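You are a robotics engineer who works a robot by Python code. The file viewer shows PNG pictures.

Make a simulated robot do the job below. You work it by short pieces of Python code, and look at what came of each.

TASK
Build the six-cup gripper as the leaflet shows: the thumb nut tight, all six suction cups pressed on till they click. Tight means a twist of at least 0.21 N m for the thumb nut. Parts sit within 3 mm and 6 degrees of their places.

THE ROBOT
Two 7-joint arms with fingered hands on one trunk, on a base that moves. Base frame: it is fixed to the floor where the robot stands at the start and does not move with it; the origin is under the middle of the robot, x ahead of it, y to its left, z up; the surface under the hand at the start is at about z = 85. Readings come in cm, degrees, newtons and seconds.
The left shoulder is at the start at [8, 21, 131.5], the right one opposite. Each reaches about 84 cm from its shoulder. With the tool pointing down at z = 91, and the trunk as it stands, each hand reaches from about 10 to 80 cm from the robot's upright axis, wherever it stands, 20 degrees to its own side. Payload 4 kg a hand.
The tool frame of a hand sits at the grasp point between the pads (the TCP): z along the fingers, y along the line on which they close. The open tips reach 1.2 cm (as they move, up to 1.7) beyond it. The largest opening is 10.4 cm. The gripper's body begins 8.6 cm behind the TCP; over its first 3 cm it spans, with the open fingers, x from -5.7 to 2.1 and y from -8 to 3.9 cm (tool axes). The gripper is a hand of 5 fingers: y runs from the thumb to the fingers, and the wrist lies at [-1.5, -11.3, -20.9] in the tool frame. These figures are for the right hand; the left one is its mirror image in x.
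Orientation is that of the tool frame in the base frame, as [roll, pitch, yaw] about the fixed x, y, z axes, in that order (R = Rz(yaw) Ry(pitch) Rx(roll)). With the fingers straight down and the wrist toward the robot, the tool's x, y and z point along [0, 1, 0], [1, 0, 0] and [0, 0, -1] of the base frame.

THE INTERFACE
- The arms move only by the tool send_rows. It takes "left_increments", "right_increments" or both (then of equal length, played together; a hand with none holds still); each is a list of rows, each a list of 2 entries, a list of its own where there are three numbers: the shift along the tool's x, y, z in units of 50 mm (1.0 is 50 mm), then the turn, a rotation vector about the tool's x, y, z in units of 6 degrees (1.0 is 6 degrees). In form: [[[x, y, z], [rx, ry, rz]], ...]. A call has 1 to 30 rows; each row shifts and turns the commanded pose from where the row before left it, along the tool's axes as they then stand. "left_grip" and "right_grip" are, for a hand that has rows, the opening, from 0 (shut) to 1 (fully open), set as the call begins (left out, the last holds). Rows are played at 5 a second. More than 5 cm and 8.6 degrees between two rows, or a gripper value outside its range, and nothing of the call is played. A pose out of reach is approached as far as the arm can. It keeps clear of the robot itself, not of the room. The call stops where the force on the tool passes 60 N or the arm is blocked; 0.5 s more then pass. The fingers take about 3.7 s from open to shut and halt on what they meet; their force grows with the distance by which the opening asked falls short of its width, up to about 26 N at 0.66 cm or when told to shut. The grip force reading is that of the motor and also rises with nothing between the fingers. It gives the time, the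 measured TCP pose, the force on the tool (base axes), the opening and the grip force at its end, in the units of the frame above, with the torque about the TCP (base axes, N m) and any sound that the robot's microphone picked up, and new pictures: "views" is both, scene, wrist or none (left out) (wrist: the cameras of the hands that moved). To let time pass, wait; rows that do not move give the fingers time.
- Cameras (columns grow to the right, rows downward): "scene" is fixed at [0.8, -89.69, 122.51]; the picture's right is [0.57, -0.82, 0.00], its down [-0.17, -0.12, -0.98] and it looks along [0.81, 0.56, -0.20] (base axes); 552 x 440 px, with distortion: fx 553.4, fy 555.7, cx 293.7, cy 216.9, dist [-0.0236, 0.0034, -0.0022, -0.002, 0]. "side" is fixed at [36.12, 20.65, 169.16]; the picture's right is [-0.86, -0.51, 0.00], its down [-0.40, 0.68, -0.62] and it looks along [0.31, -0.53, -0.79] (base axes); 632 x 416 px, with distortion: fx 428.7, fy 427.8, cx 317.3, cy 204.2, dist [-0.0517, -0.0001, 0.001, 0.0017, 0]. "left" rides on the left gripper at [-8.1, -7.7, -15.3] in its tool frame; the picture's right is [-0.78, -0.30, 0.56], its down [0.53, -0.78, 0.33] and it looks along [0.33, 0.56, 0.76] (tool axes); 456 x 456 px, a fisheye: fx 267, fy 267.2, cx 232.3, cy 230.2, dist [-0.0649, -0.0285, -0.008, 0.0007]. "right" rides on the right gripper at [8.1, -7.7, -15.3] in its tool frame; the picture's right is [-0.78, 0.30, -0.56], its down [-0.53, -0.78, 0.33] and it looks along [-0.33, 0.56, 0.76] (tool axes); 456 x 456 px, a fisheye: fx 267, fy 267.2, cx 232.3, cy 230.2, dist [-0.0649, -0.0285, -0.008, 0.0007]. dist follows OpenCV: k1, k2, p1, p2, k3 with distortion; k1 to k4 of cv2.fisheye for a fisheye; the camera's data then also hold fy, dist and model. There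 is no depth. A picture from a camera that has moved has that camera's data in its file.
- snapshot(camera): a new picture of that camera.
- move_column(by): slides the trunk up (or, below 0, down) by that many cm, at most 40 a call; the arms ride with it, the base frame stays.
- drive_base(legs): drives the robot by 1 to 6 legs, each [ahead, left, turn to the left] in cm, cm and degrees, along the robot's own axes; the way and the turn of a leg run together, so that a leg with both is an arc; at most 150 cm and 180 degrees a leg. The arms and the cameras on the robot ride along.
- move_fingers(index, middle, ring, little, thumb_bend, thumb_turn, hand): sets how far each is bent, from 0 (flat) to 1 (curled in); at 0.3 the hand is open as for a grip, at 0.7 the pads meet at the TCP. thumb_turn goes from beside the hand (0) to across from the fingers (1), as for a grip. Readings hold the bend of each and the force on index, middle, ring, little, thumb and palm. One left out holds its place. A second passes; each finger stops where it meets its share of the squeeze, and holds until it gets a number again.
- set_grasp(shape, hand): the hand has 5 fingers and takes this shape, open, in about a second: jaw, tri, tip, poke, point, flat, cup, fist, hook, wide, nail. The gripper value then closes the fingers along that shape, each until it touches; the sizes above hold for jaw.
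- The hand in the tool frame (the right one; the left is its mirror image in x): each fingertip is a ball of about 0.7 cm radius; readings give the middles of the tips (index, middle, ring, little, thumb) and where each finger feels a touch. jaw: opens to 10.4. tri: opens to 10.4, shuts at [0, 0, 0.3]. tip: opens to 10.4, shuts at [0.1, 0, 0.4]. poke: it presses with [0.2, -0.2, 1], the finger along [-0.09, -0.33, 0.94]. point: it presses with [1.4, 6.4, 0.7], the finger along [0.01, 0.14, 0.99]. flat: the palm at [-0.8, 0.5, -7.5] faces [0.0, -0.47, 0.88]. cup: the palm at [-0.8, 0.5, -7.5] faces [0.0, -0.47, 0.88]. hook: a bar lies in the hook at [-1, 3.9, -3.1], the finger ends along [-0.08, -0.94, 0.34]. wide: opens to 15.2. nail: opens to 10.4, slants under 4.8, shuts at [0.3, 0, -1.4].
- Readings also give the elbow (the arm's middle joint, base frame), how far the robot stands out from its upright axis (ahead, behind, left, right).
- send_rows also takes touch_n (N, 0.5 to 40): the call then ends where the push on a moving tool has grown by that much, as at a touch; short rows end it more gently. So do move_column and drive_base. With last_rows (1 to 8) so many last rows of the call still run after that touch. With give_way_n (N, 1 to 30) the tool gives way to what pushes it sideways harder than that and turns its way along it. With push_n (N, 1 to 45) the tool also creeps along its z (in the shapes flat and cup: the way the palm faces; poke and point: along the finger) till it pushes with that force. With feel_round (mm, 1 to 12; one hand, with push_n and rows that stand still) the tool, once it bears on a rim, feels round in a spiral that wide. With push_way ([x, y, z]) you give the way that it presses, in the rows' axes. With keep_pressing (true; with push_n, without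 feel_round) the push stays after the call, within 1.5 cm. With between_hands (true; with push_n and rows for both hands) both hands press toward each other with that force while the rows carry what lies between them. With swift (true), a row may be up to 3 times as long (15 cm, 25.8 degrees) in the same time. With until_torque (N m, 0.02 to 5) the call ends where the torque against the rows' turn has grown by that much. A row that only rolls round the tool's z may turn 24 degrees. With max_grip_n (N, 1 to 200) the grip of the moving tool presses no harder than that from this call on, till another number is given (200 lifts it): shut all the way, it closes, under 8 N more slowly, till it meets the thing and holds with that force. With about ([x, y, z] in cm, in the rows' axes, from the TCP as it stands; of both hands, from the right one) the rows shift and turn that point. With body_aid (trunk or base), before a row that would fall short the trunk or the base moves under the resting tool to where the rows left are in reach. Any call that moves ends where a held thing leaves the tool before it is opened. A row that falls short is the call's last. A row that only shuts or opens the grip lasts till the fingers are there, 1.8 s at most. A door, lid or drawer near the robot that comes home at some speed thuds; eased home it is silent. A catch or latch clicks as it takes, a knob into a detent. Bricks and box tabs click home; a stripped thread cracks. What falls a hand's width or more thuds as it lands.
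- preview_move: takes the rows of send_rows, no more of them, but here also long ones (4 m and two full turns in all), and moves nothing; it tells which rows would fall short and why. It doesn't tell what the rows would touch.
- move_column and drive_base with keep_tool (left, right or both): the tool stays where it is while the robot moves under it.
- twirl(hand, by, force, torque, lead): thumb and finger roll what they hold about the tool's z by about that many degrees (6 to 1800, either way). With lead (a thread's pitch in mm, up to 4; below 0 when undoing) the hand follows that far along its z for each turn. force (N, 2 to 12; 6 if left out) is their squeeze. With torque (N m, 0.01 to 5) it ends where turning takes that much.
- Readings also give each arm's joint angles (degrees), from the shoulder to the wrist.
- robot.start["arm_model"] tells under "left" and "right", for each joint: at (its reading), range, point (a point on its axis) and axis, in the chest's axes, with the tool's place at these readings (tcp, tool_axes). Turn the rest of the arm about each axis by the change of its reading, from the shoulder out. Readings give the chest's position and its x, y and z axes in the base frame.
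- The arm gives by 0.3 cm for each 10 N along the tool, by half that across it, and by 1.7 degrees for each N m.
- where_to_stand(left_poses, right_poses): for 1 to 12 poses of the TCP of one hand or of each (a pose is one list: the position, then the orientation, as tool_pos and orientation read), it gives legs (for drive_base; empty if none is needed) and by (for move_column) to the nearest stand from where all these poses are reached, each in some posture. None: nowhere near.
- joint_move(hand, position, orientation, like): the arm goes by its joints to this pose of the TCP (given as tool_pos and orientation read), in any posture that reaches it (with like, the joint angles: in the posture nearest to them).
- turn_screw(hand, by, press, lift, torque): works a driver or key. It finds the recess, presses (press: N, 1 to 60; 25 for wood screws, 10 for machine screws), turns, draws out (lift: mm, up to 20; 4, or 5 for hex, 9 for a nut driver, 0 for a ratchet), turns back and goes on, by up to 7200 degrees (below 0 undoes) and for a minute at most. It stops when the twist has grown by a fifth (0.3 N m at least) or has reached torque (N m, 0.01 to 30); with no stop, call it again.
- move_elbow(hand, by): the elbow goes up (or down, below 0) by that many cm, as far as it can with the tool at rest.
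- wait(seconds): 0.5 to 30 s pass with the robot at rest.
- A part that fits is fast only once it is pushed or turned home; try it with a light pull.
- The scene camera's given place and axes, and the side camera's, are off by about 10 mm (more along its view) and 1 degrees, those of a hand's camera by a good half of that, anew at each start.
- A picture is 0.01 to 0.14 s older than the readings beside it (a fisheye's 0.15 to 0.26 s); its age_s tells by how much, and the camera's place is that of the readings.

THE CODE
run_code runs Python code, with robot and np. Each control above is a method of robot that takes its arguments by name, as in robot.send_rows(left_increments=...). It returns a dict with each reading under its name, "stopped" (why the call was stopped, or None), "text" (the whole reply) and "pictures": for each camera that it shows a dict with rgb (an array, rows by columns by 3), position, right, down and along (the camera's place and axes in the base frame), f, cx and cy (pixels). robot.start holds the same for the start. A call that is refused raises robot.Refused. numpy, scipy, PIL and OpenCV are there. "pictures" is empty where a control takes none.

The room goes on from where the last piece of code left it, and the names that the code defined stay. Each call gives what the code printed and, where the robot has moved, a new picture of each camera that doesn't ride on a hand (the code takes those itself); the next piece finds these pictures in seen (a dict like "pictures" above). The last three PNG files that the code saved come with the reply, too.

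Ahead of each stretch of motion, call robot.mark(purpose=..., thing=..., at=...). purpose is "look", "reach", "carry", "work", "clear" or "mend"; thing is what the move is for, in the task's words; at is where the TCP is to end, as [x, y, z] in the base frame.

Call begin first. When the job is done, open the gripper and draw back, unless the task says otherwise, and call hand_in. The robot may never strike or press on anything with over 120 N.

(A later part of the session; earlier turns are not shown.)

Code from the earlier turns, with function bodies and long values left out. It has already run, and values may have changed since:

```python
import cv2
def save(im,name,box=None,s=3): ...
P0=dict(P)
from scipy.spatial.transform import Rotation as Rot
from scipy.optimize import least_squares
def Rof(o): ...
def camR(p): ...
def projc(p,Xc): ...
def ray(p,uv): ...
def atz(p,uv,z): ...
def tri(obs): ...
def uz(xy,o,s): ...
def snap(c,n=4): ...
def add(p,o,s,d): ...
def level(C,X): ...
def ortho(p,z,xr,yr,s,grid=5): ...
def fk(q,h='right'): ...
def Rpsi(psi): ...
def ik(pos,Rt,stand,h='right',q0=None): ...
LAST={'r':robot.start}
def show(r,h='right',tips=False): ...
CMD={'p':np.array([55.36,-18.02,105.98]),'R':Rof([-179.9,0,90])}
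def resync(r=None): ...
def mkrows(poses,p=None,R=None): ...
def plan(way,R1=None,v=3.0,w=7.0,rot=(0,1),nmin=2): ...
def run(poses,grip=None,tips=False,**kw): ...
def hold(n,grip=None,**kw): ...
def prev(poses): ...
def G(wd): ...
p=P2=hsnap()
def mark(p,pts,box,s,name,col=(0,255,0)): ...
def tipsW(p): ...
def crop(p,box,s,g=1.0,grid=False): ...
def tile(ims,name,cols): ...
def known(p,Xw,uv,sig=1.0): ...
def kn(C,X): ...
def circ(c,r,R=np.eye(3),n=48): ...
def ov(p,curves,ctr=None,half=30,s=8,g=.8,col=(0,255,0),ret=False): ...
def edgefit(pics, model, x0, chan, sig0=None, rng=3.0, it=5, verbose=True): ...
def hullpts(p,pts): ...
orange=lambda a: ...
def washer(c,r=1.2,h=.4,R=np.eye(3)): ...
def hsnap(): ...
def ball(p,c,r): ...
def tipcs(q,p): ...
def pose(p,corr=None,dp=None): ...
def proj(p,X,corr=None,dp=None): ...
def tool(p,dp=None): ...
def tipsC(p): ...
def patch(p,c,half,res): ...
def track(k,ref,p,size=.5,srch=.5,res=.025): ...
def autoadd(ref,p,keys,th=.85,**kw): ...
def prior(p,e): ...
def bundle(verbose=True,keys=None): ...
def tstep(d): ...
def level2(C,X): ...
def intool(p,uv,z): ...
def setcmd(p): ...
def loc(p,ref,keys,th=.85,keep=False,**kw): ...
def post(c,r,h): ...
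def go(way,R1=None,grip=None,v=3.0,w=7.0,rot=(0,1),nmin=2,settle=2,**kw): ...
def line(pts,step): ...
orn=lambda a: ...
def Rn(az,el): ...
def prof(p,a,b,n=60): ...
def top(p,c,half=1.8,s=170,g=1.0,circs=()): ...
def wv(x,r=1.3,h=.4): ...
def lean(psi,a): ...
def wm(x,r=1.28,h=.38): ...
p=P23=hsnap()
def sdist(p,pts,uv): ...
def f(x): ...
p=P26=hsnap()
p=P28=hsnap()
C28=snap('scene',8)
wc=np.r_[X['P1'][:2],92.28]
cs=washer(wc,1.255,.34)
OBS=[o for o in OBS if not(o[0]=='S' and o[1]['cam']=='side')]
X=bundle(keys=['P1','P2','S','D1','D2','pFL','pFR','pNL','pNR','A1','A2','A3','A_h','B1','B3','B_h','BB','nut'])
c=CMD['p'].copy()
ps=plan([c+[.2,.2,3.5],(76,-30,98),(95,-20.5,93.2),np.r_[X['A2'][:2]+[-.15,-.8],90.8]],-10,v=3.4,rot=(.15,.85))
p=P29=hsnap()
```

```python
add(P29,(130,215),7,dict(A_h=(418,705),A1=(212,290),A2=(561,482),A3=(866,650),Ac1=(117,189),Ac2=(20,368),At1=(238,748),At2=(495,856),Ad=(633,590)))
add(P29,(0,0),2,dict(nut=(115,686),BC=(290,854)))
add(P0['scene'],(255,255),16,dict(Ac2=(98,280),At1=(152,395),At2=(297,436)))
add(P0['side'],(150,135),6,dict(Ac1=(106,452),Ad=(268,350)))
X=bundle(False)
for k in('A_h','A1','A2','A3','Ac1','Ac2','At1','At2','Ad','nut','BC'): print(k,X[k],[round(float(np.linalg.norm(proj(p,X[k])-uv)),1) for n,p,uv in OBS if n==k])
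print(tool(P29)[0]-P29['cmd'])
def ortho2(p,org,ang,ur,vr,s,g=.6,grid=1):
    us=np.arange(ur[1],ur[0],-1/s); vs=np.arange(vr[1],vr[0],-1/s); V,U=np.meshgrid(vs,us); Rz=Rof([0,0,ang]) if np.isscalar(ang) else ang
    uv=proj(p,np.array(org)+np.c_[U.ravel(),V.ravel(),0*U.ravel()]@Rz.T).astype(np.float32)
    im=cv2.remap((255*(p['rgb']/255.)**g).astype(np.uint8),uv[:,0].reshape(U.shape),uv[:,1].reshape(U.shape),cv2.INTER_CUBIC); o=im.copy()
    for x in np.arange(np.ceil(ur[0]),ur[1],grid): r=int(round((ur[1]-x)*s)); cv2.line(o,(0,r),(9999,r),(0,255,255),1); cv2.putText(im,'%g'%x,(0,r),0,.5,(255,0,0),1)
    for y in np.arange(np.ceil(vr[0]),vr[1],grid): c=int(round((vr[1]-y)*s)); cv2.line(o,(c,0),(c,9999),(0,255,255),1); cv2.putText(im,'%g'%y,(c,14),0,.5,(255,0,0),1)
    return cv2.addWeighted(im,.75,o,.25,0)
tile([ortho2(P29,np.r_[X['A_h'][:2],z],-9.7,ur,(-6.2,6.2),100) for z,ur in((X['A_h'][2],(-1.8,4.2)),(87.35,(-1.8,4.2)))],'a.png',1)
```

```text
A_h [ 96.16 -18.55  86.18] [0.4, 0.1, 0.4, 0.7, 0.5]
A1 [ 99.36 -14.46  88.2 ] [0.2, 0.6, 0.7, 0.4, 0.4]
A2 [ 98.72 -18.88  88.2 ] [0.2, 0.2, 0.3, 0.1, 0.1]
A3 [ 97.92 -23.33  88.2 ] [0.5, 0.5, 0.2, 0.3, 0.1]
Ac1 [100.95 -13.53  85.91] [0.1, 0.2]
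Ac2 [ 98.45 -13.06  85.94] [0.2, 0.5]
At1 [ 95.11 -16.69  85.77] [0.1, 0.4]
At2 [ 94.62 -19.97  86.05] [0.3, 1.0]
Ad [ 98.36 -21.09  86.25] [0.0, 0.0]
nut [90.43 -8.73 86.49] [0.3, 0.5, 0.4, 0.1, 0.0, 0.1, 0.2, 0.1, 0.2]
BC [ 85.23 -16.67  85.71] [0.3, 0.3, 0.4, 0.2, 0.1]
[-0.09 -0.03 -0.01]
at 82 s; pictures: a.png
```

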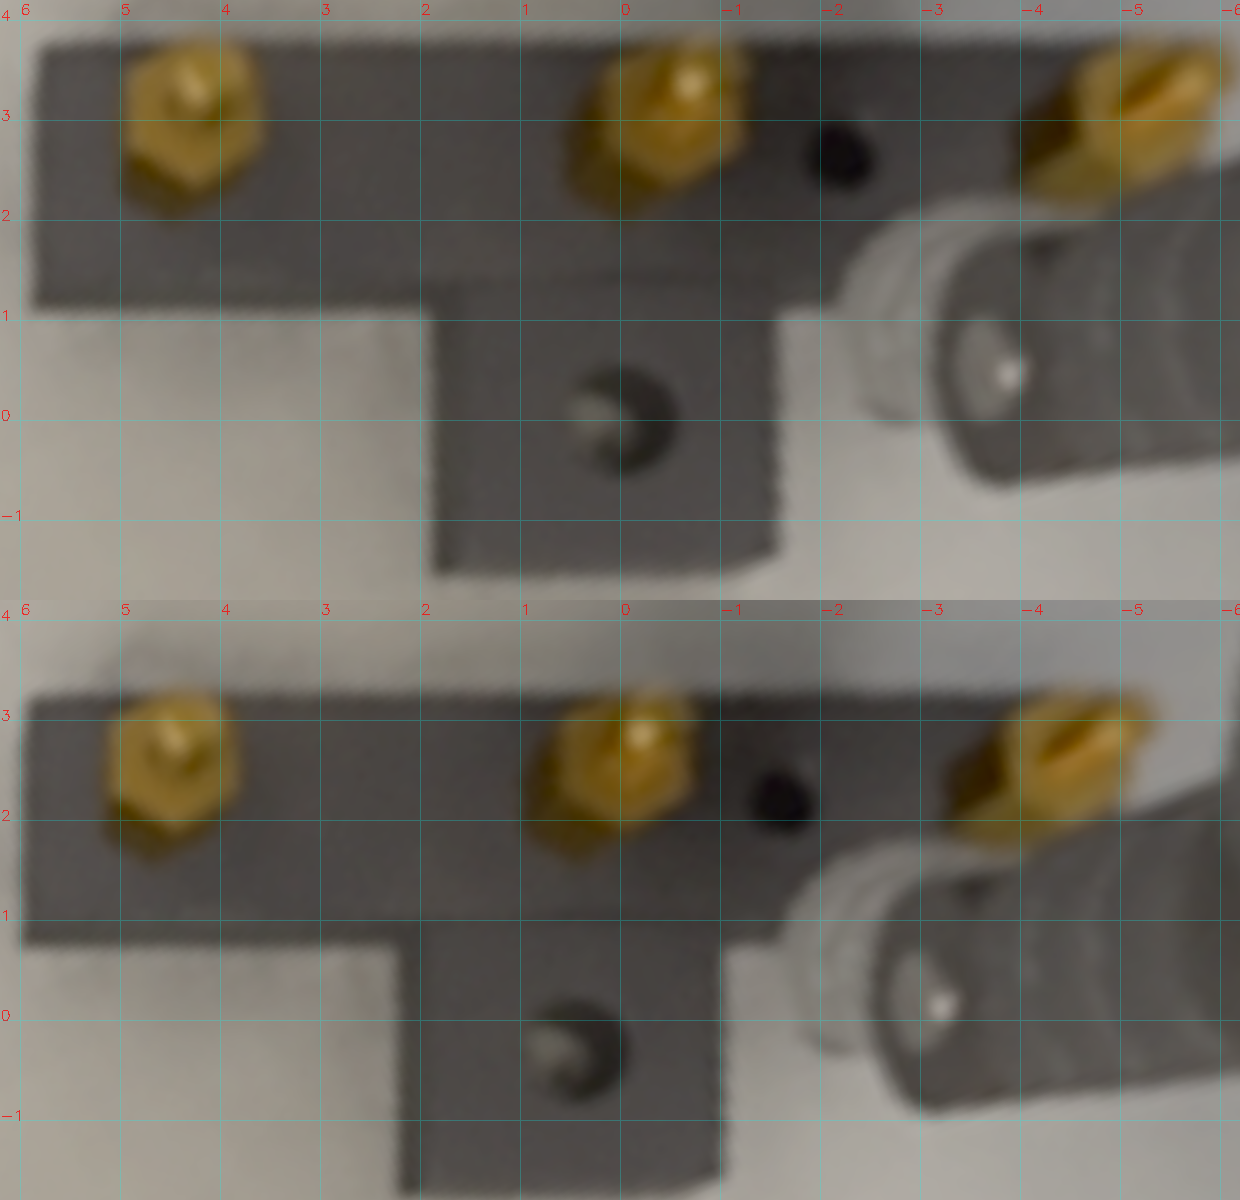

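```python
setcmd(P29)
A0=np.r_[X['A_h'][:2],86.15]
for a in (0,8,12,16):
    print('--- lean',a); prev([(A0+[0,0,4],lean(80.3,a)),(A0,lean(80.3,a)),(np.array([80,-30,99.]),lean(82,a)),(np.array([68.4,-41,97.]),lean(83.7,a)),(np.array([68.4,-41,93.5]),lean(83.7,a))])
print('--- B')
prev([(np.array([99.2,-35.6,86.1]),lean(-6.7,6)),(np.array([80,-28,99.]),lean(40,6)),(np.array([62.5,-40.3,98.]),lean(83.7,6)),(np.array([62.5,-40.3,93.5]),lean(83.7,6))])
st=(22.2,-14.6,20.1,131.5)
for a in(0,8,12,16):
    q,e,m,el=ik(A0,lean(80.3,a),st,q0=np.array([20,55,-40,30,60,-60,-80.])); print(a,q.round(),round(e,2))
```

```text
--- lean 0
right hand would fall short: row 1, 2 (row 1: joint 4 at its end (1 is at the shoulder); short by 0.3 cm and 12.0 degrees; another posture of the arm reaches the last pose; with body_aid the robot looks for a place from which the rows are in reach)
right fingertips at the last pose, as now bent (base frame): [[68.7, -38.4, 93.2], [69.2, -41.4, 98.4], [70.8, -41.9, 99.2], [72.0, -42.1, 99.8], [68.2, -43.6, 93.2]]
--- lean 8
right hand would fall short: row 2 (row 2: joint 4 at its end (1 is at the shoulder); short by 2.0 cm and 0.0 degrees; another posture of the arm reaches the last pose; with body_aid the robot looks for a place from which the rows are in reach)
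right fingertips at the last pose, as now bent (base frame): [[68.8, -38.4, 93.2], [68.5, -41.4, 98.4], [70.0, -41.8, 99.4], [71.1, -42.0, 100.2], [68.3, -43.6, 93.3]]
--- lean 12
every row is in reach
right fingertips at the last pose, as now bent (base frame): [[68.8, -38.4, 93.2], [68.2, -41.3, 98.4], [69.6, -41.8, 99.6], [70.7, -42.0, 100.4], [68.3, -43.6, 93.3]]
--- lean 16
every row is in reach
right fingertips at the last pose, as now bent (base frame): [[68.8, -38.4, 93.2], [67.8, -41.3, 98.4], [69.2, -41.7, 99.6], [70.2, -41.9, 100.5], [68.3, -43.6, 93.3]]
--- B
every row is in reach
right fingertips at the last pose, as now bent (base frame): [[62.9, -37.7, 93.1], [62.8, -40.7, 98.4], [64.3, -41.2, 99.4], [65.4, -41.4, 100.1], [62.4, -42.9, 93.2]]
0 [ 17.  67.  63.   2. -22. -63. -96.] 3.4
8 [  17.   66.   51.    2.   -9.  -58. -101.] 1.21
12 [  18.   65.   -8.    2.   50.  -55. -103.] 0.16
16 [ 22.  58. -31.  15.  67. -53. -98.] 0.0
at 82 s; pictures: scene, side
```

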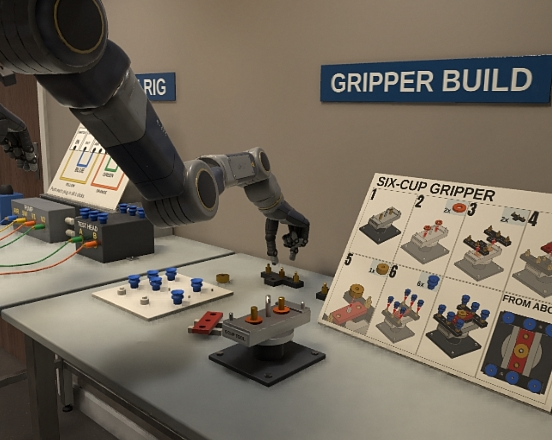

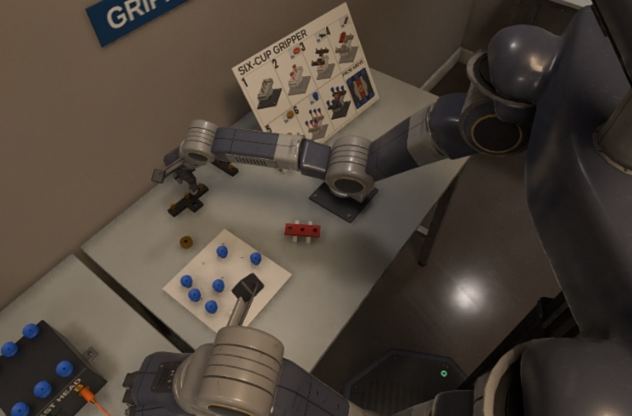

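```python
robot.mark(purpose='reach',thing='first cup bar',at=[96.2,-18.5,86.2])
b=np.array(LAST['r']['right_tool_pos'])
r=robot.move_column(by=-8,keep_tool='right'); show(r)
off=CMD['p']-b; resync(); CMD['p']=CMD['p']+off
RA=lean(80.3,8); gA=np.r_[X['A_h'][:2],85.82]+Rof([0,0,-9.7])@[.15,0,0]-RA@[0,-.03,.37]; print(gA)
ps=plan([gA+[.1,0,3.9],gA+[0,0,1.6]],RA,v=1.5,w=8,rot=(0,.85)); prev(ps+[(gA,RA)])
r=run(ps+[ps[-1]]*2,grip=G(4.4),tips=True)
p=P30=hsnap(); C30=snap('scene',8)
loc(P30,P29,['A_h','Ac1','Ac2','At1','At2','Ad','nut','BC','A1','A2','A3'],th=.8)
def barcs(o,R,h=1.0):
    T=lambda a:np.array(o)+np.array(a,float)@R.T
    ol=np.array([(-1.3,1.6),(-1.3,-1.6),(1.4,-1.6),(1.4,-5.8),(3.8,-5.8),(3.8,5.8),(1.4,5.8),(1.4,1.6),(-1.3,1.6)])
    cs=[T(np.c_[ol,np.zeros(9)]),T(np.c_[ol,-h*np.ones(9)])]
    cs=[np.vstack([np.linspace(c[i],c[i+1],8) for i in range(8)]) for c in cs]
    cs+=[circ(T([0,0,0]),.56,R),circ(T([2.6,-2.2,0]),.35,R)]
    for v in(-4.5,0,4.5): cs+=[circ(T([2.6,v,1.2]),.75,R,6),circ(T([2.6,v,2.05]),.25,R)]
    return cs
cs=barcs(np.r_[X['A_h'][:2],86.13],Rof([0,0,-9.7]))
tile([ov(P30,cs+tipcs(P30,P30),half=90,s=6,g=.55)],'a.png',1); tile([ov(C30,tipcs(C30,P30),ctr=X['A_h'],half=30,s=12,g=.6)],'b.png',1)
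```

```text
t 83.9 stop: None pos [98.28, -19.77, 90.9] ori [179.8, -0.1, 79.9] F [-0.3, 0.3, 0.4] T [0.02, -0.01, -0.01] w 3.77 gf 0.2 ff [0.0, 0.0, 0.0, 0.0, 0.1, 0.1]
    q [14.0, 52.5, -18.1, 51.3, -4.4, -69.7, 32.0] chest [22.67, -14.48, 123.68]
[ 96.26 -18.53  86.19]
every row is in reach
right fingertips at the last pose, as now bent (base frame): [[96.8, -15.9, 86.0], [96.4, -18.9, 91.3], [97.9, -19.5, 92.3], [98.9, -19.7, 93.0], [96.0, -21.2, 86.1]]
t 87.6 stop: None pos [96.41, -18.62, 87.89] ori [-179.9, 7.9, 170.4] F [0.6, 0.6, 0.3] T [-0.01, -0.01, 0.01] w 4.2 gf 0.1 ff [0.0, 0.0, 0.0, 0.0, 0.1, 0.1]
[[-0.02, 2.9, 0.37], [-0.82, -0.45, -4.78], [-2.48, -0.75, -5.6], [-3.67, -0.78, -6.22], [-0.04, -3.01, 0.23]] [0.53, 0.93, 0.95, 0.96, 0.54, 1.0]
    left_mean force : [0.22, 0.04, 0.14]
    right_mean force : [0.25, 0.23, 0.04]
    right joints allow a turn about the tool's z of : [150.0, -10.0]
    q [21.7, 63.6, -16.9, 24.6, 50.5, -72.6, -84.2] chest [22.68, -14.51, 123.69]
    err [ 0.15 -0.09  0.1 ] [-0.08  0.12  0.09]
   cam tcp [ 96.45 -18.56  87.81] -cmd [ 0.19 -0.03  0.02] -read [ 0.04  0.06 -0.08]
   loc {'Ac2': 2.1, 'At1': 3.8, 'nut': 0.3} tcp [ 96.52 -18.49  87.86] -cmd [0.26 0.04 0.07] -read [ 0.11  0.13 -0.03] rot [-0.06 -0.02  0.01]
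at 88 s; pictures: scene, side, a.png, b.png
```

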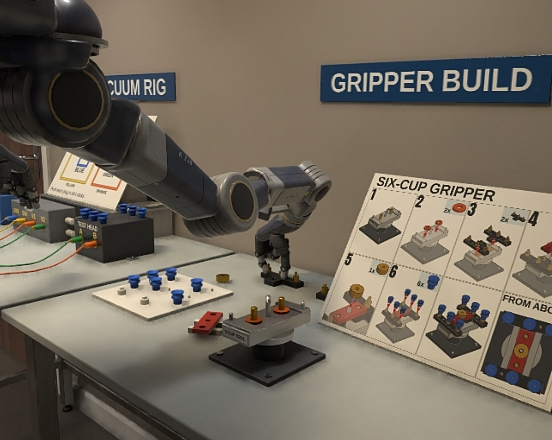

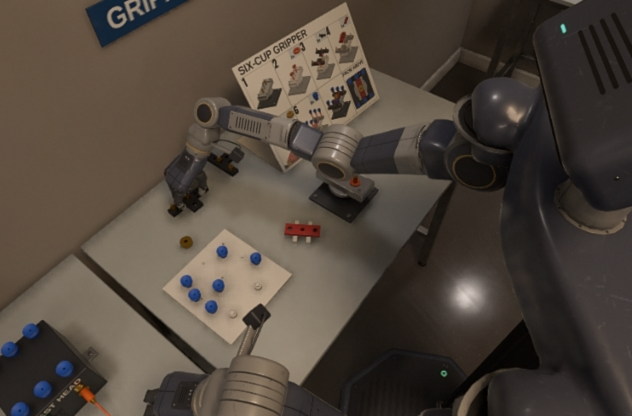

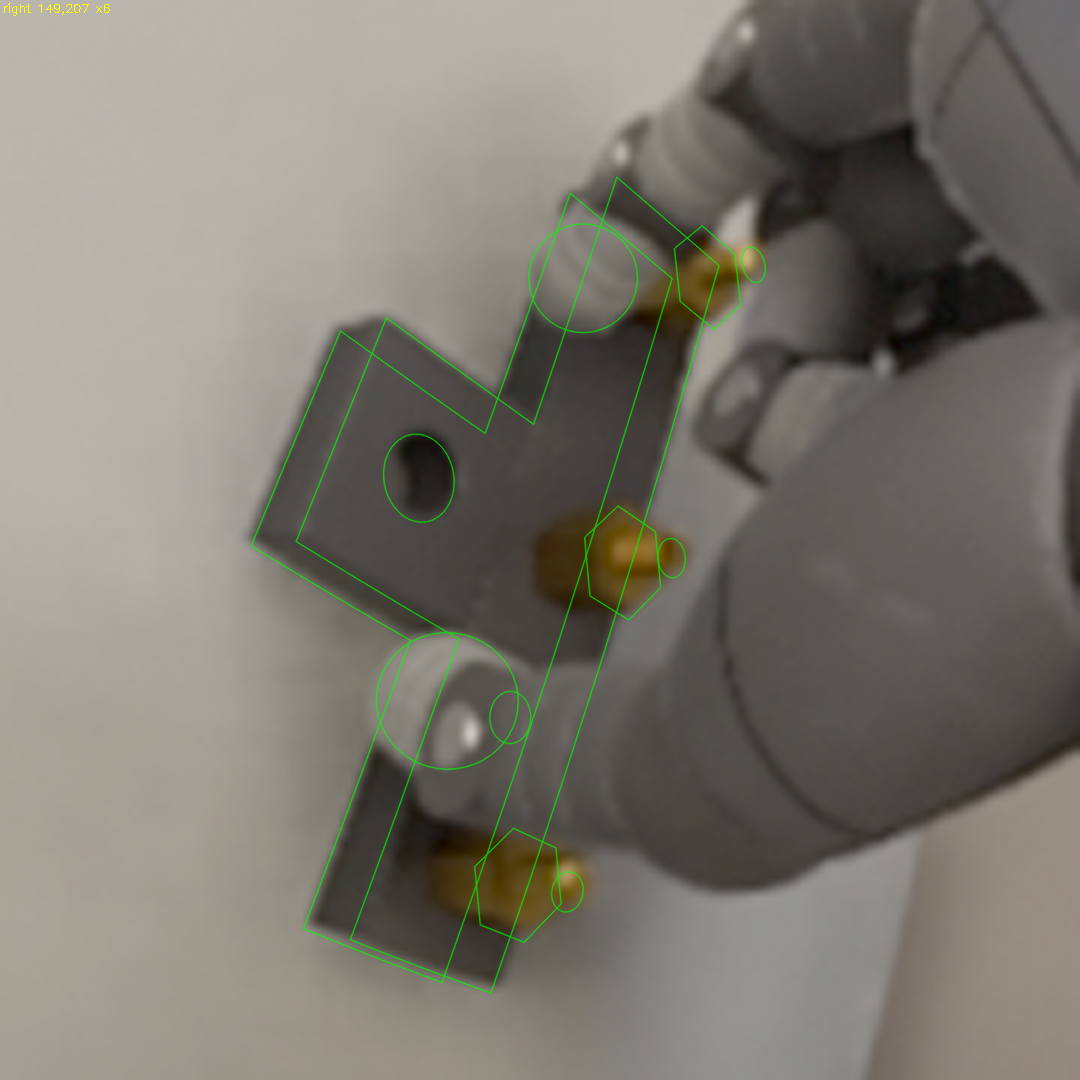

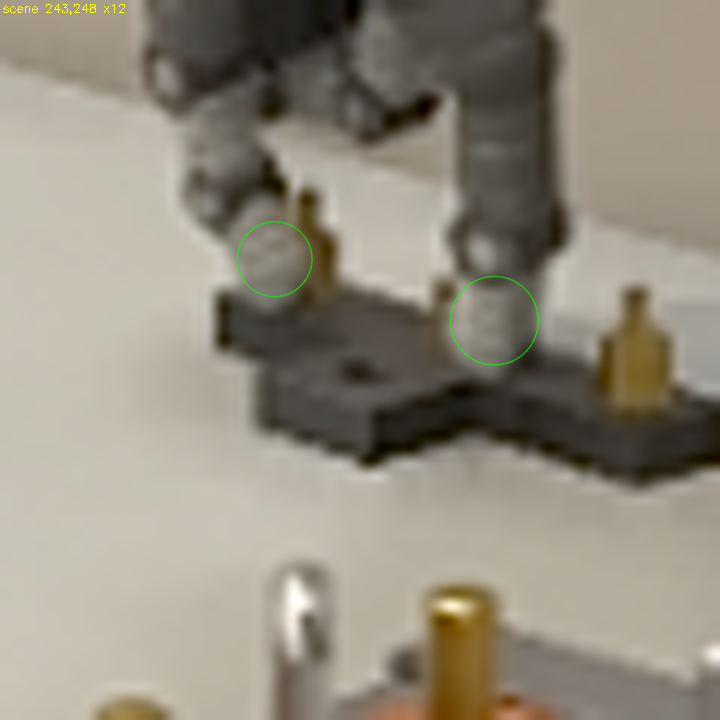

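```python
OL=np.array([(-1.3,1.6),(-1.3,-1.6),(1.4,-1.6),(1.4,-5.8),(3.8,-5.8),(3.8,5.8),(1.4,5.8),(1.4,1.6)])
def fmask(p,hp=None,pad=2):
    hp=hp or p; t,R=tool(hp); m=np.zeros(p['rgb'].shape[:2],np.uint8); ti,tt=hp['tips'][0],hp['tips'][4]; o,_=pose(p)
    for pts,rs in(([ti,ti+[0,.9,-1.6],[.3,4.2,-3.4],[.6,3.2,-7.5]],[.72,.9,1.0,1.4]),([tt,tt+[0,-.9,-1.8],[0,-4.3,-4.6],[0,-4,-9]],[.85,1.08,1.35,2.3]),([[-1,-.3,-5],[-1,1.2,-3.9],[-1.2,3.5,-3.8]],[.9,1,1]),([[-2.7,-.3,-6],[-2.7,1.2,-4.3],[-3,3.5,-4]],[1,1.1,1.1]),([[-4.2,0,-6.5],[-4.5,3,-5]],[1.2,1.2]),([[-2,1,-9],[-1.5,-10,-20]],[4,5])):
        for k in range(len(pts)-1):
            for a in np.linspace(0,1,8):
                c=t+R@((1-a)*np.array(pts[k])+a*np.array(pts[k+1])); r=(1-a)*rs[k]+a*rs[k+1]
                if p['cam']=='right' and r>3: continue
                cv2.fillPoly(m,[np.round(proj(p,ball(p,c,r))).astype(np.int32)],1)
    return cv2.dilate(m,np.ones((2*pad+1,2*pad+1),np.uint8))
def prism_edges(p,o,R,ol,h,step=.2):
    c=R.T@(pose(p)[0]-o); P=[];D=[];N=[]; n=len(ol)
    sg=np.sign(np.sum(ol[:,0]*np.roll(ol[:,1],-1)-ol[:,1]*np.roll(ol[:,0],-1)))
    for i in range(n):
        a,b=ol[i],ol[(i+1)%n]; L=np.linalg.norm(b-a); d=(b-a)/L; nr=sg*np.array([d[1],-d[0]]); z=-h if (c[:2]-a)@nr>0 else 0
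        for s in np.arange(.25,L-.2,step): P.append(np.r_[a+d*s,z]); D.append(np.r_[d,0]); N.append(np.r_[nr,0])
    return np.array(P),np.array(D),np.array(N)
def solidmask(p,o,R,parts,S=4):
    m=np.zeros(np.array(p['rgb'].shape[:2])*S,np.uint8)
    for pts in parts: cv2.fillConvexPoly(m,cv2.convexHull(np.round((proj(p,o+pts@R.T)+.5)*S-.5).astype(np.int32)),1)
    return m
def boxpts(u0,u1,v0,v1,z0,z1): return np.array([(u,v,z) for u in(u0,u1) for v in(v0,v1) for z in(z0,z1)])
BARP=[boxpts(-1.3,1.4,-1.6,1.6,-1,0)]+[boxpts(1.4,3.8,v,v+1.45,-1,0) for v in np.arange(-5.8,5.7,1.45)]
HEX=[np.vstack([circ([2.6,v,z],.75,n=6) for z in(0,1.2)]) for v in(-4.5,0,4.5)]
BARB=[np.vstack([circ([2.6,v,z],.3,n=12) for z in(1.2,2.1)]) for v in(-4.5,0,4.5)]
def look(m,u,S=1):
    q=np.round((u+.5)*S-.5).astype(int); return m[np.clip(q[:,1],0,m.shape[0]-1),np.clip(q[:,0],0,m.shape[1]-1)]>0
dark=lambda a:-a.mean(-1)
brass=lambda a:300*((a[...,0]+a[...,1])/2-a[...,2])/(a.sum(-1)+40)
def bar_samples(p,o,R,fm):
    P,D,N=prism_edges(p,o,R,OL,1.0); W=lambda q:proj(p,o+q@R.T)
    u=W(P); d=W(P+D*.01)-u; nr=np.c_[d[:,1],-d[:,0]]; nr/=np.linalg.norm(nr,axis=1)[:,None]; nr*=np.sign(((W(P+N*.01)-u)*nr).sum(1))[:,None]
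    ms=solidmask(p,o,R,BARP); mh=solidmask(p,o,R,HEX+BARB); mb=solidmask(p,o,R,BARB)
    ok=~look(ms,u+nr*2.5,4)&~look(mh,u+nr*2,4)&~look(mh,u-nr*2,4)&~look(fm,u)
    out=[(P[ok],nr[ok],dark,1.0)]
    PP=[];NN=[]
    for hx in HEX:
        u=W(hx); ii=cv2.convexHull(u.astype(np.float32),returnPoints=False).ravel(); c=u.mean(0)
        for a,b in zip(ii,np.roll(ii,-1)):
            d=u[b]-u[a]
            if np.linalg.norm(d)<2: continue
            n=np.array([d[1],-d[0]])/np.linalg.norm(d); n*=np.sign(n@(u[a]-c))
            for s in(.3,.5,.7): PP.append(hx[a]*(1-s)+hx[b]*s); NN.append(n)
    PP=np.array(PP);NN=np.array(NN);u=W(PP); ok=~look(mb,u+NN*1.5,4)&~look(fm,u)
    return out+[(PP[ok],NN[ok],brass,.7)]
def rigidfit(pics,o,R,samples,hp=None,sig=(.3,.3,.3,5,5,5),rng=4.,it=5,wts=None):
    o0,R0=np.array(o,float),R; fms=[fmask(p,hp,2 if p['cam']=='right' else 1) if hp is not None else np.zeros(p['rgb'].shape[:2]) for p in pics]; x=np.zeros(6+4*len(pics)); wts=wts or [1]*len(pics)
    T=lambda x:(o0+x[:3],Rot.from_rotvec(np.radians(x[3:6])).as_matrix()@R0)
    for k in range(it):
        o,R=T(x); DD=[]
        for ip,(p,fm) in enumerate(zip(pics,fms)):
            for ig,(P,nr,ch,w0) in enumerate(samples(p,o,R,fm)):
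                if len(P)<2: continue
                im=ch(p['rgb'].astype(float)); u=proj(p,o+P@R.T); t=np.arange(-rng,rng+.01,.1); q=u[:,None]+t[None,:,None]*nr[:,None]
                v=cv2.remap(im.astype(np.float32),q[...,0].astype(np.float32),q[...,1].astype(np.float32),cv2.INTER_CUBIC); g=cv2.GaussianBlur(-np.gradient(v,axis=1)*10,(15,1),3.5); j=g.argmax(1)
                w=np.clip((g.max(1)-2)/10,0,1)*(j>0)*(j<len(t)-1)*w0*wts[ip]; DD.append((p,P,u+t[j][:,None]*nr,nr,w,6+4*ip+ig))
        def f(y):
            o,R=T(y); return np.concatenate([(((proj(p,o+P@R.T)-e)*nr).sum(1)+y[b])*w/.4 for p,P,e,nr,w,b in DD])
        def f2(y):
            r=f(y); return np.r_[np.sign(r)*np.sqrt(np.log1p(r**2)),y[:6]/np.array(sig),y[6:]/.3]
        s=least_squares(f2,x); x=s.x; rng=max(2,rng*.7)
    o,R=T(x); sd=np.sqrt(np.diag(np.linalg.inv(s.jac.T@s.jac)))
    print('   fit',o,'rpy',Rot.from_matrix(R).as_euler('xyz',degrees=True),'sd',sd[:6],'bias',x[[d[5] for d in DD]],'n',[int(d[4].sum()) for d in DD]); return o,R
o29,R29=rigidfit([P29],np.r_[X['A_h'][:2],86.1],Rof([0,0,-9.7]),bar_samples,P29,sig=(.3,.3,.3,.2,.2,3))
o30,R30=rigidfit([P30],np.r_[X['A_h'][:2],86.1],Rof([0,0,-9.7]),bar_samples,P30,sig=(.3,.3,.3,.2,.2,3))
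o,R=rigidfit([P30,C30],np.r_[X['A_h'][:2],86.1],Rof([0,0,-9.7]),bar_samples,P30,sig=(.3,.3,.3,.2,.2,3))
t,Rt=tool(P30); print('balls in bar frame',R30.T@(t+Rt@[0,-.03,.37]-o30))
fm=fmask(P30); q=dict(P30); q['rgb']=(P30['rgb']*(1-.4*fm[...,None]*np.array([0,1,1]))).astype(np.uint8)
tile([ov(q,barcs(o30,R30),half=90,s=6,g=.55)],'a.png',1)
```

```text
fit [ 96.14 -18.55  86.2 ] rpy [-0.04 -0.04 -9.76] sd [0.02 0.02 0.05 0.19 0.19 0.12] bias [ 0.09 -0.2 ] n [106, 34]
   fit [ 96.22 -18.46  86.04] rpy [ 0.06 -0.26 -8.92] sd [0.04 0.01 0.04 0.18 0.18 0.17] bias [ 0.32 -0.42] n [78, 19]
   fit [ 96.37 -18.42  85.88] rpy [-0.06 -0.03 -9.34] sd [0.02 0.01 0.02 0.15 0.17 0.16] bias [ 0.41 -0.52  0.24  0.13] n [68, 22, 85, 14]
balls in bar frame [ 0.36 -0.02  1.45]
at 88 s; pictures: a.png
```

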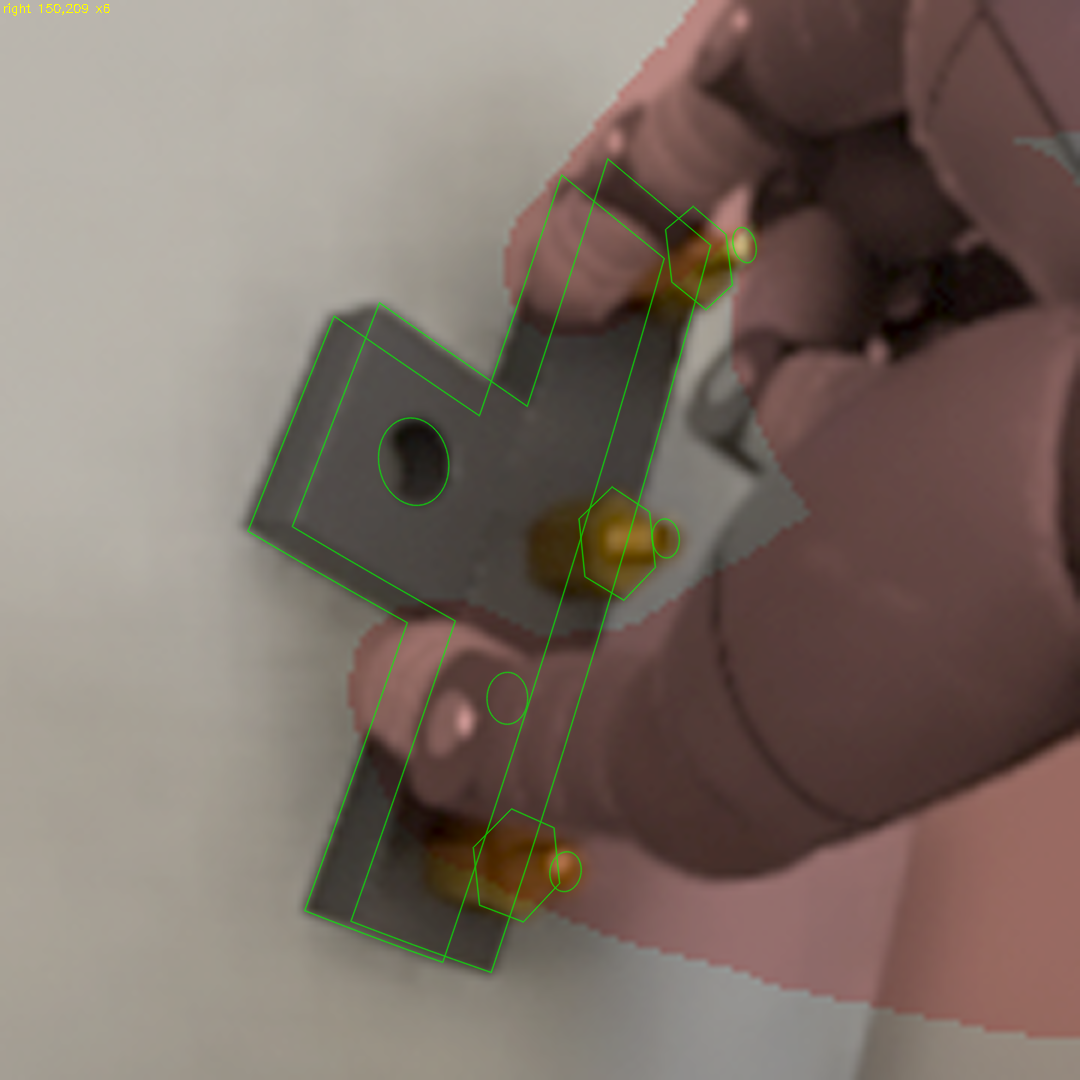

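```python
setcmd(P30)
RA=Rof([0,0,.6])@CMD['R']; c=CMD['p']+R30@[-.17,0,0]
ps=[(c-[0,0,d],RA) for d in(.4,.85,1.2,1.4,1.5,1.6,1.7,1.8,1.9,2.0)]
r=run(ps,touch_n=2.5,tips=True)
p=P31=hsnap(); C31=snap('scene',8)
P31['dp']=np.r_[(p['tcp']+p['tcpc']+p['cmd'])/3-p['tcpc'],0,0,0]
o31,R31=rigidfit([P31],o30,R30,bar_samples,P31,sig=(.3,.3,.3,.2,.2,3))
t,Rt=tool(P31); print('tips in bar frame',[R31.T@(v-o31) for v in tipsC(P31).values()])
tile([ov(P31,barcs(o31,R31),half=75,s=4,g=.55),ov(C31,[],ctr=X['A_h'],half=25,s=12,g=.6)],'a.png',2)
```

```text
t 90.2 stop: stopped in row 10 (right hand): the force on the tool changed by as much as was asked; the commanded pose now lies on the row's line, as far along as the tool got pos [96.26, -18.48, 86.24] ori [-179.8, 7.8, 170.9] F [0.2, 0.2, 0.2] T [-0.01, 0.01, 0.0] w 4.31 gf 0.0 ff [0.2, 0.1, 0.0, 0.1, 0.1, 0.0]
[[-0.02, 2.9, 0.37], [-0.82, -0.45, -4.78], [-2.48, -0.75, -5.6], [-3.67, -0.78, -6.22], [-0.04, -3.01, 0.23]] [0.53, 0.93, 0.95, 0.96, 0.54, 1.0]
    right joints allow a turn about the tool's z of : [150.0, -10.0]
    stopped in row 10 (right hand) : the force on the tool changed by as much as was asked; the commanded pose now lies on the row's line, as far along as the tool got
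    q [21.2, 63.2, -16.5, 22.0, 50.8, -70.7, -86.6] chest [22.68, -14.51, 123.69]
    err [-0.09 -0.02  0.38] [-0.16  0.23 -0.03]
   cam tcp [ 96.16 -18.55  86.26] -cmd [-0.1  -0.07  0.02] -read [-0.1  -0.07  0.02]
   fit [ 96.02 -18.53  86.27] rpy [ 0.01 -0.31 -8.37] sd [0.04 0.02 0.05 0.19 0.19 0.21] bias [ 0.27 -0.16] n [47, 8]
tips in bar frame [array([ 0.3 ,  2.95, -0.39]), array([ 0.23, -2.96, -0.24])]
at 90 s; pictures: scene, side, a.png
```

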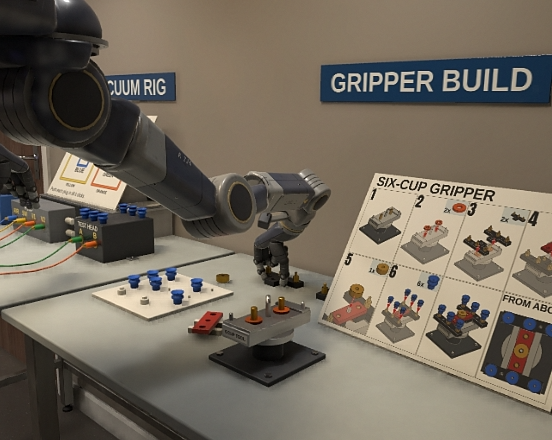

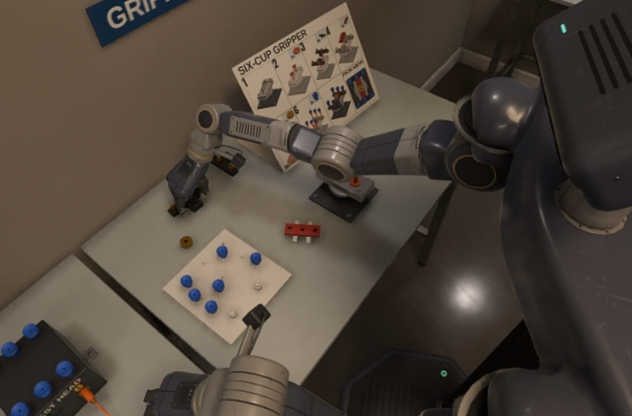

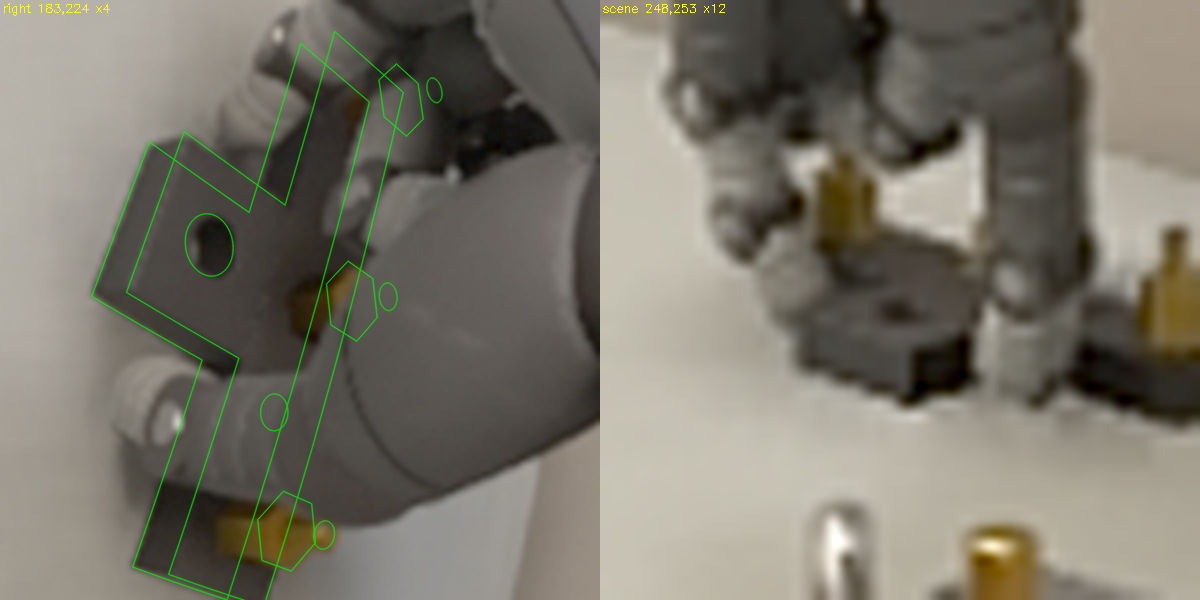

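```python
r=hold(5,grip=0,max_grip_n=14,tips=True)
robot.mark(purpose='carry',thing='first cup bar',at=[68.7,-41.0,93.6])
r=go([CMD['p']+[0,0,1.2]],v=.6,tips=True)
def meanpose(p): p['dp']=np.r_[(p['tcp']+[.06,0,-.14]+p['tcpc']+p['cmd'])/3-p['tcpc'],0,0,0]
p=P32=hsnap(); C32=snap('scene',8); meanpose(p)
o32,R32=rigidfit([P32],o31+[0,0,1.2],R31,bar_samples,P32,sig=(.3,.3,.3,5,5,3),rng=6)
tile([ov(P32,barcs(o32,R32),half=100,s=3,g=.55),ov(C32,[],ctr=X['A2']-[0,0,1],half=30,s=10,g=.6)],'a.png',2)
```

```text
t 92.3 stop: None pos [96.23, -18.51, 86.21] ori [-179.8, 7.8, 170.9] F [0.5, 0.3, 0.1] T [0.02, -0.02, -0.06] w 2.73 gf 13.7 ff [12.9, 0.1, 0.0, 0.0, 12.4, 0.0]
[[-0.05, 1.93, 0.36], [-0.79, -0.34, -5.82], [-2.54, -0.63, -6.47], [-3.71, -0.59, -7.04], [0.04, -2.08, 0.3]] [0.6, 1.0, 1.0, 1.0, 0.6, 1.0]
    left_mean force : [0.25, 0.19, 0.08]
    right_mean force : [0.03, -0.07, 0.38]
    right_touch : [[0.0, 1.58, 0.34], None, None, None, [0.06, -1.6, 0.36]]
    right joints allow a turn about the tool's z of : [150.0, -10.0]
    q [21.2, 63.1, -16.5, 22.3, 50.8, -70.8, -86.5] chest [22.69, -14.51, 123.69]
    err [-0.03 -0.03 -0.03] [0. 0. 0.]
t 93.4 stop: None pos [96.09, -18.48, 87.4] ori [-179.8, 7.7, 170.9] F [0.6, -0.2, -2.1] T [0.0, 0.06, 0.01] w 2.73 gf 13.8 ff [12.3, 0.0, 0.0, 0.0, 12.3, 0.1]
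[[-0.05, 1.93, 0.36], [-0.81, -0.16, -5.87], [-2.61, -0.54, -6.47], [-3.72, -0.53, -7.02], [0.04, -2.08, 0.3]] [0.6, 1.0, 1.0, 1.0, 0.6, 1.0]
    left_mean force : [-0.13, -0.1, 0.08]
    right_mean force : [0.05, -0.21, -1.35]
    right_touch : [[0.02, 1.59, 0.5], None, None, None, [-0.01, -1.54, 0.24]]
    right joints allow a turn about the tool's z of : [150.0, -10.0]
    q [21.6, 63.2, -16.6, 24.4, 50.4, -72.5, -84.9] chest [22.71, -14.51, 123.69]
    err [-0.17  0.   -0.04] [0.02 0.1  0.  ]
   cam tcp [ 96.15 -18.47  87.23] -cmd [-0.11  0.01 -0.21] -read [ 0.06  0.01 -0.17]
   fit [ 96.2  -18.37  87.12] rpy [ -2.32   5.05 -11.11] sd [0.07 0.03 0.1  0.85 0.82 0.74] bias [ 0.16 -0.38] n [39, 6]
at 93 s; pictures: scene, side, a.png
```

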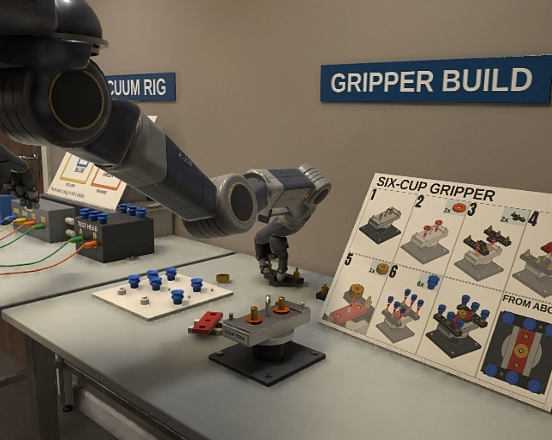

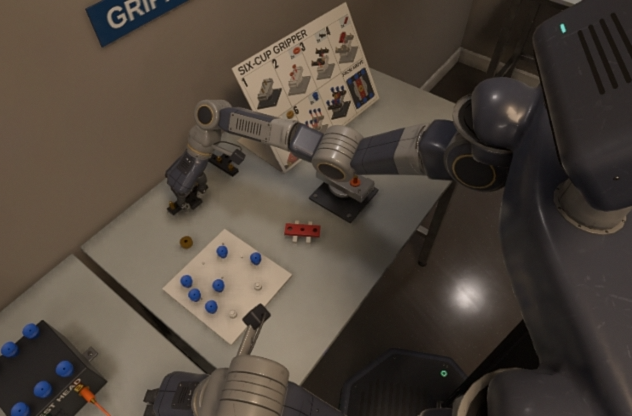

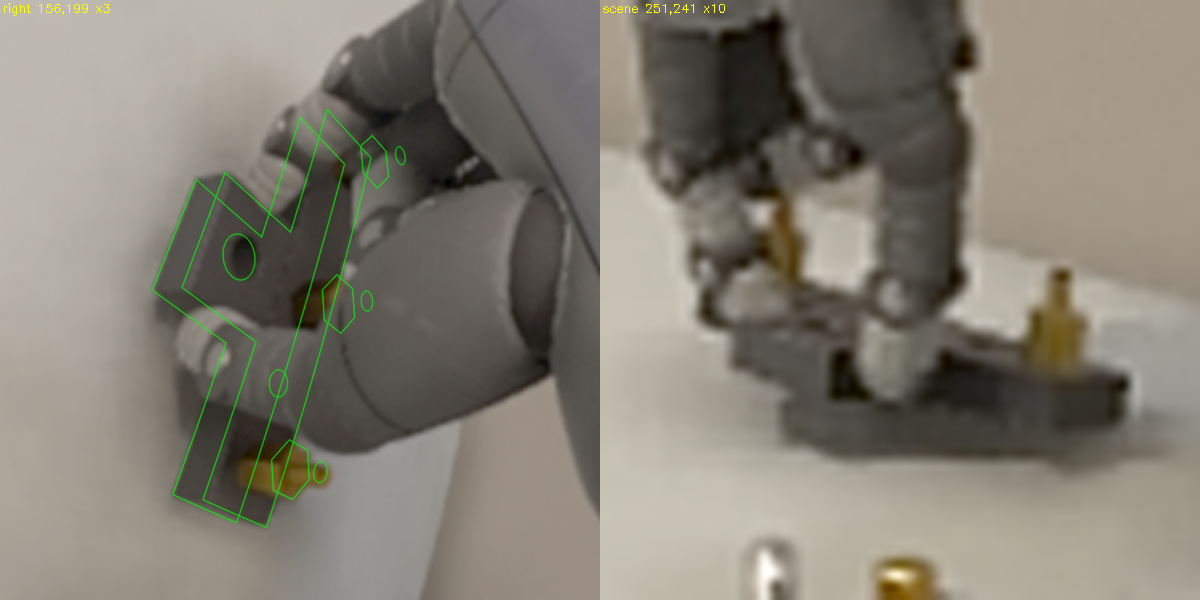

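```python
t1,Rt1=tool(P31); t2,Rt2=tool(P32)
o31,R31=rigidfit([P31],o30,Rof([0,0,-8.9]),bar_samples,P31,sig=(.3,.3,.3,.1,.1,.2))
BO=Rt1.T@(o31-t1); BR=Rt1.T@R31; print(BO)
cs=barcs(t2+Rt2@BO,Rt2@BR)
tile([ov(P32,cs,half=80,s=4,g=.55),ov(P32,[],ctr=np.vstack(cs).mean(0),half=80,s=4,g=.55),ov(C32,cs,ctr=X['A2']-[0,0,1],half=26,s=12,g=.6),ov(C31,barcs(o31,R31),ctr=X['A2']-[0,0,1],half=26,s=12,g=.6)],'a.png',2)
```

```text
fit [ 96.05 -18.52  86.24] rpy [-0.06 -0.03 -8.59] sd [0.04 0.01 0.04 0.1  0.1  0.13] bias [ 0.27 -0.24] n [48, 8]
[ 0.17 -0.04 -0.02]
at 93 s; pictures: a.png
```

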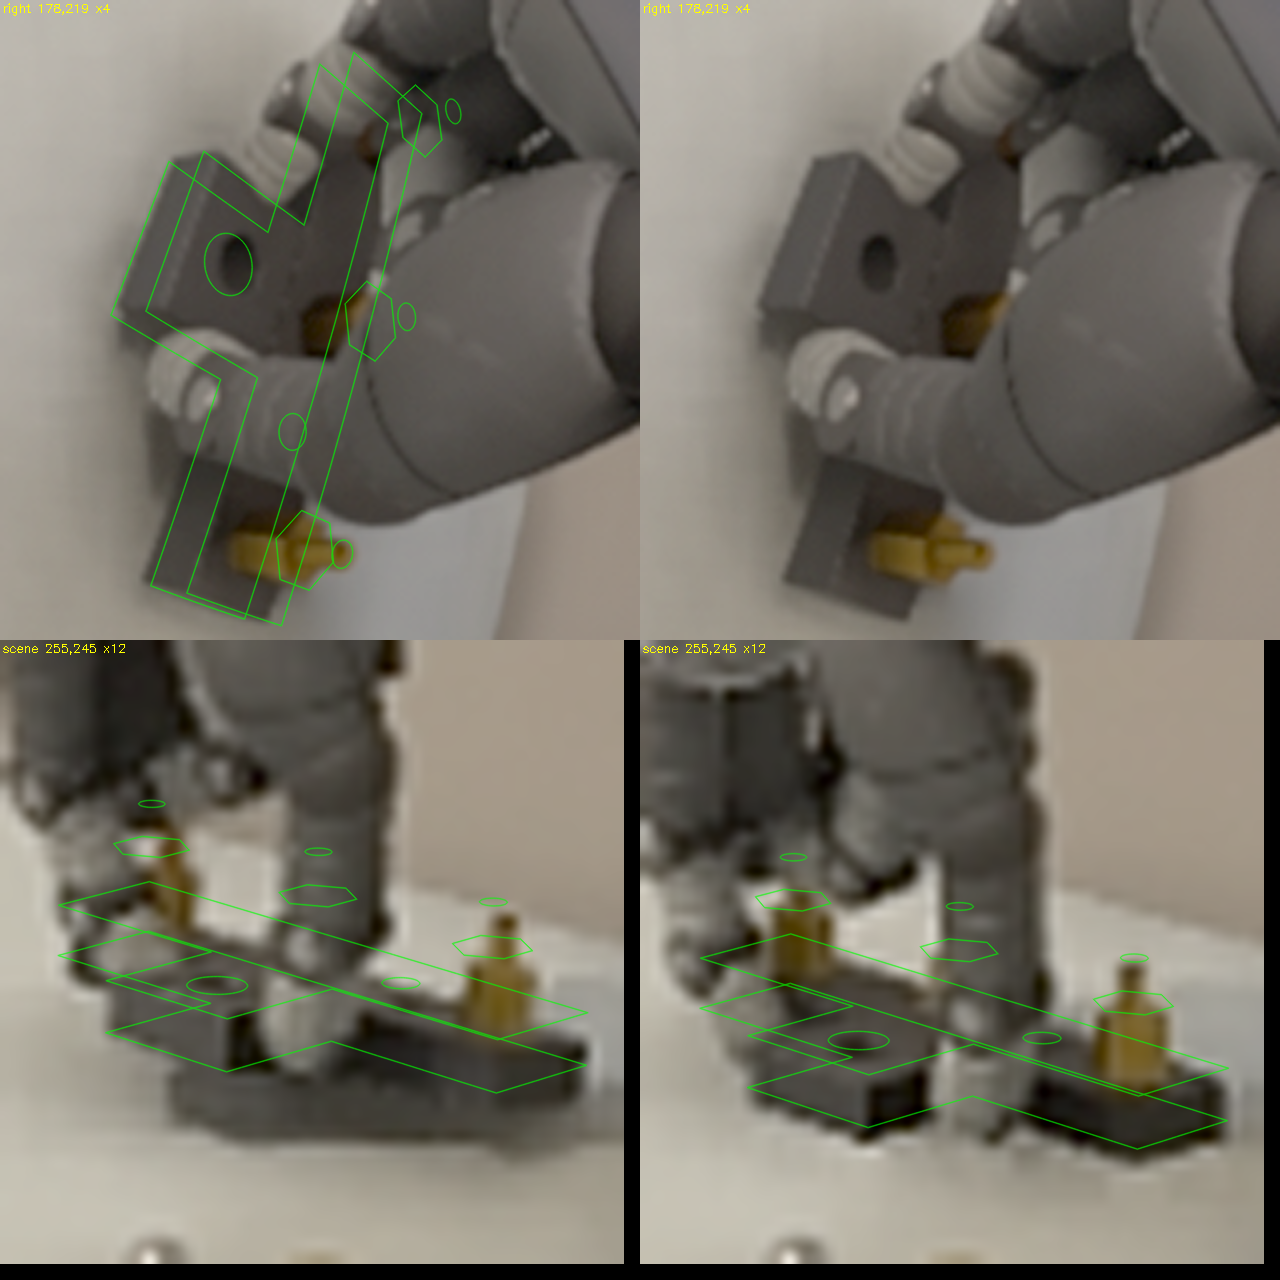

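```python
r=hold(6,grip=0,max_grip_n=22,tips=True)
p=P33=hsnap(); C33=snap('scene',8); meanpose(p)
ct=np.vstack(cs).mean(0)
tile([ov(P33,cs,half=80,s=4,g=.55),cv2.resize(np.clip(128+3*(P33['rgb'].astype(int)-P32['rgb']),0,255).astype(np.uint8)[219:379,178:338],None,fx=4,fy=4),ov(C33,cs,ctr=X['A2']-[0,0,1],half=26,s=12,g=.6)],'a.png',2)
```

```text
t 94.7 stop: None pos [96.1, -18.48, 87.41] ori [-179.8, 7.8, 170.9] F [-0.8, -0.4, -1.5] T [-0.02, 0.05, 0.02] w 2.42 gf 22.4 ff [20.5, 0.0, 0.0, 0.0, 20.4, 0.0]
[[-0.05, 1.93, 0.36], [-0.81, -0.16, -5.87], [-2.53, -0.44, -6.51], [-3.72, -0.53, -7.02], [0.04, -2.08, 0.3]] [0.6, 1.0, 1.0, 1.0, 0.6, 1.0]
    left_mean force : [0.17, -0.35, -0.15]
    right_mean force : [-0.08, -0.01, -1.4]
    right_touch : [[-0.02, 1.53, 0.37], None, None, None, [0.04, -1.56, 0.27]]
    right joints allow a turn about the tool's z of : [150.0, -10.0]
    q [21.6, 63.2, -16.6, 24.3, 50.4, -72.5, -85.0] chest [22.71, -14.51, 123.69]
    err [-0.16  0.   -0.03] [0. 0. 0.]
   cam tcp [ 96.19 -18.48  87.24] -cmd [-0.07  0.   -0.2 ] -read [ 0.09  0.   -0.17]
at 95 s; pictures: scene, side, a.png
```

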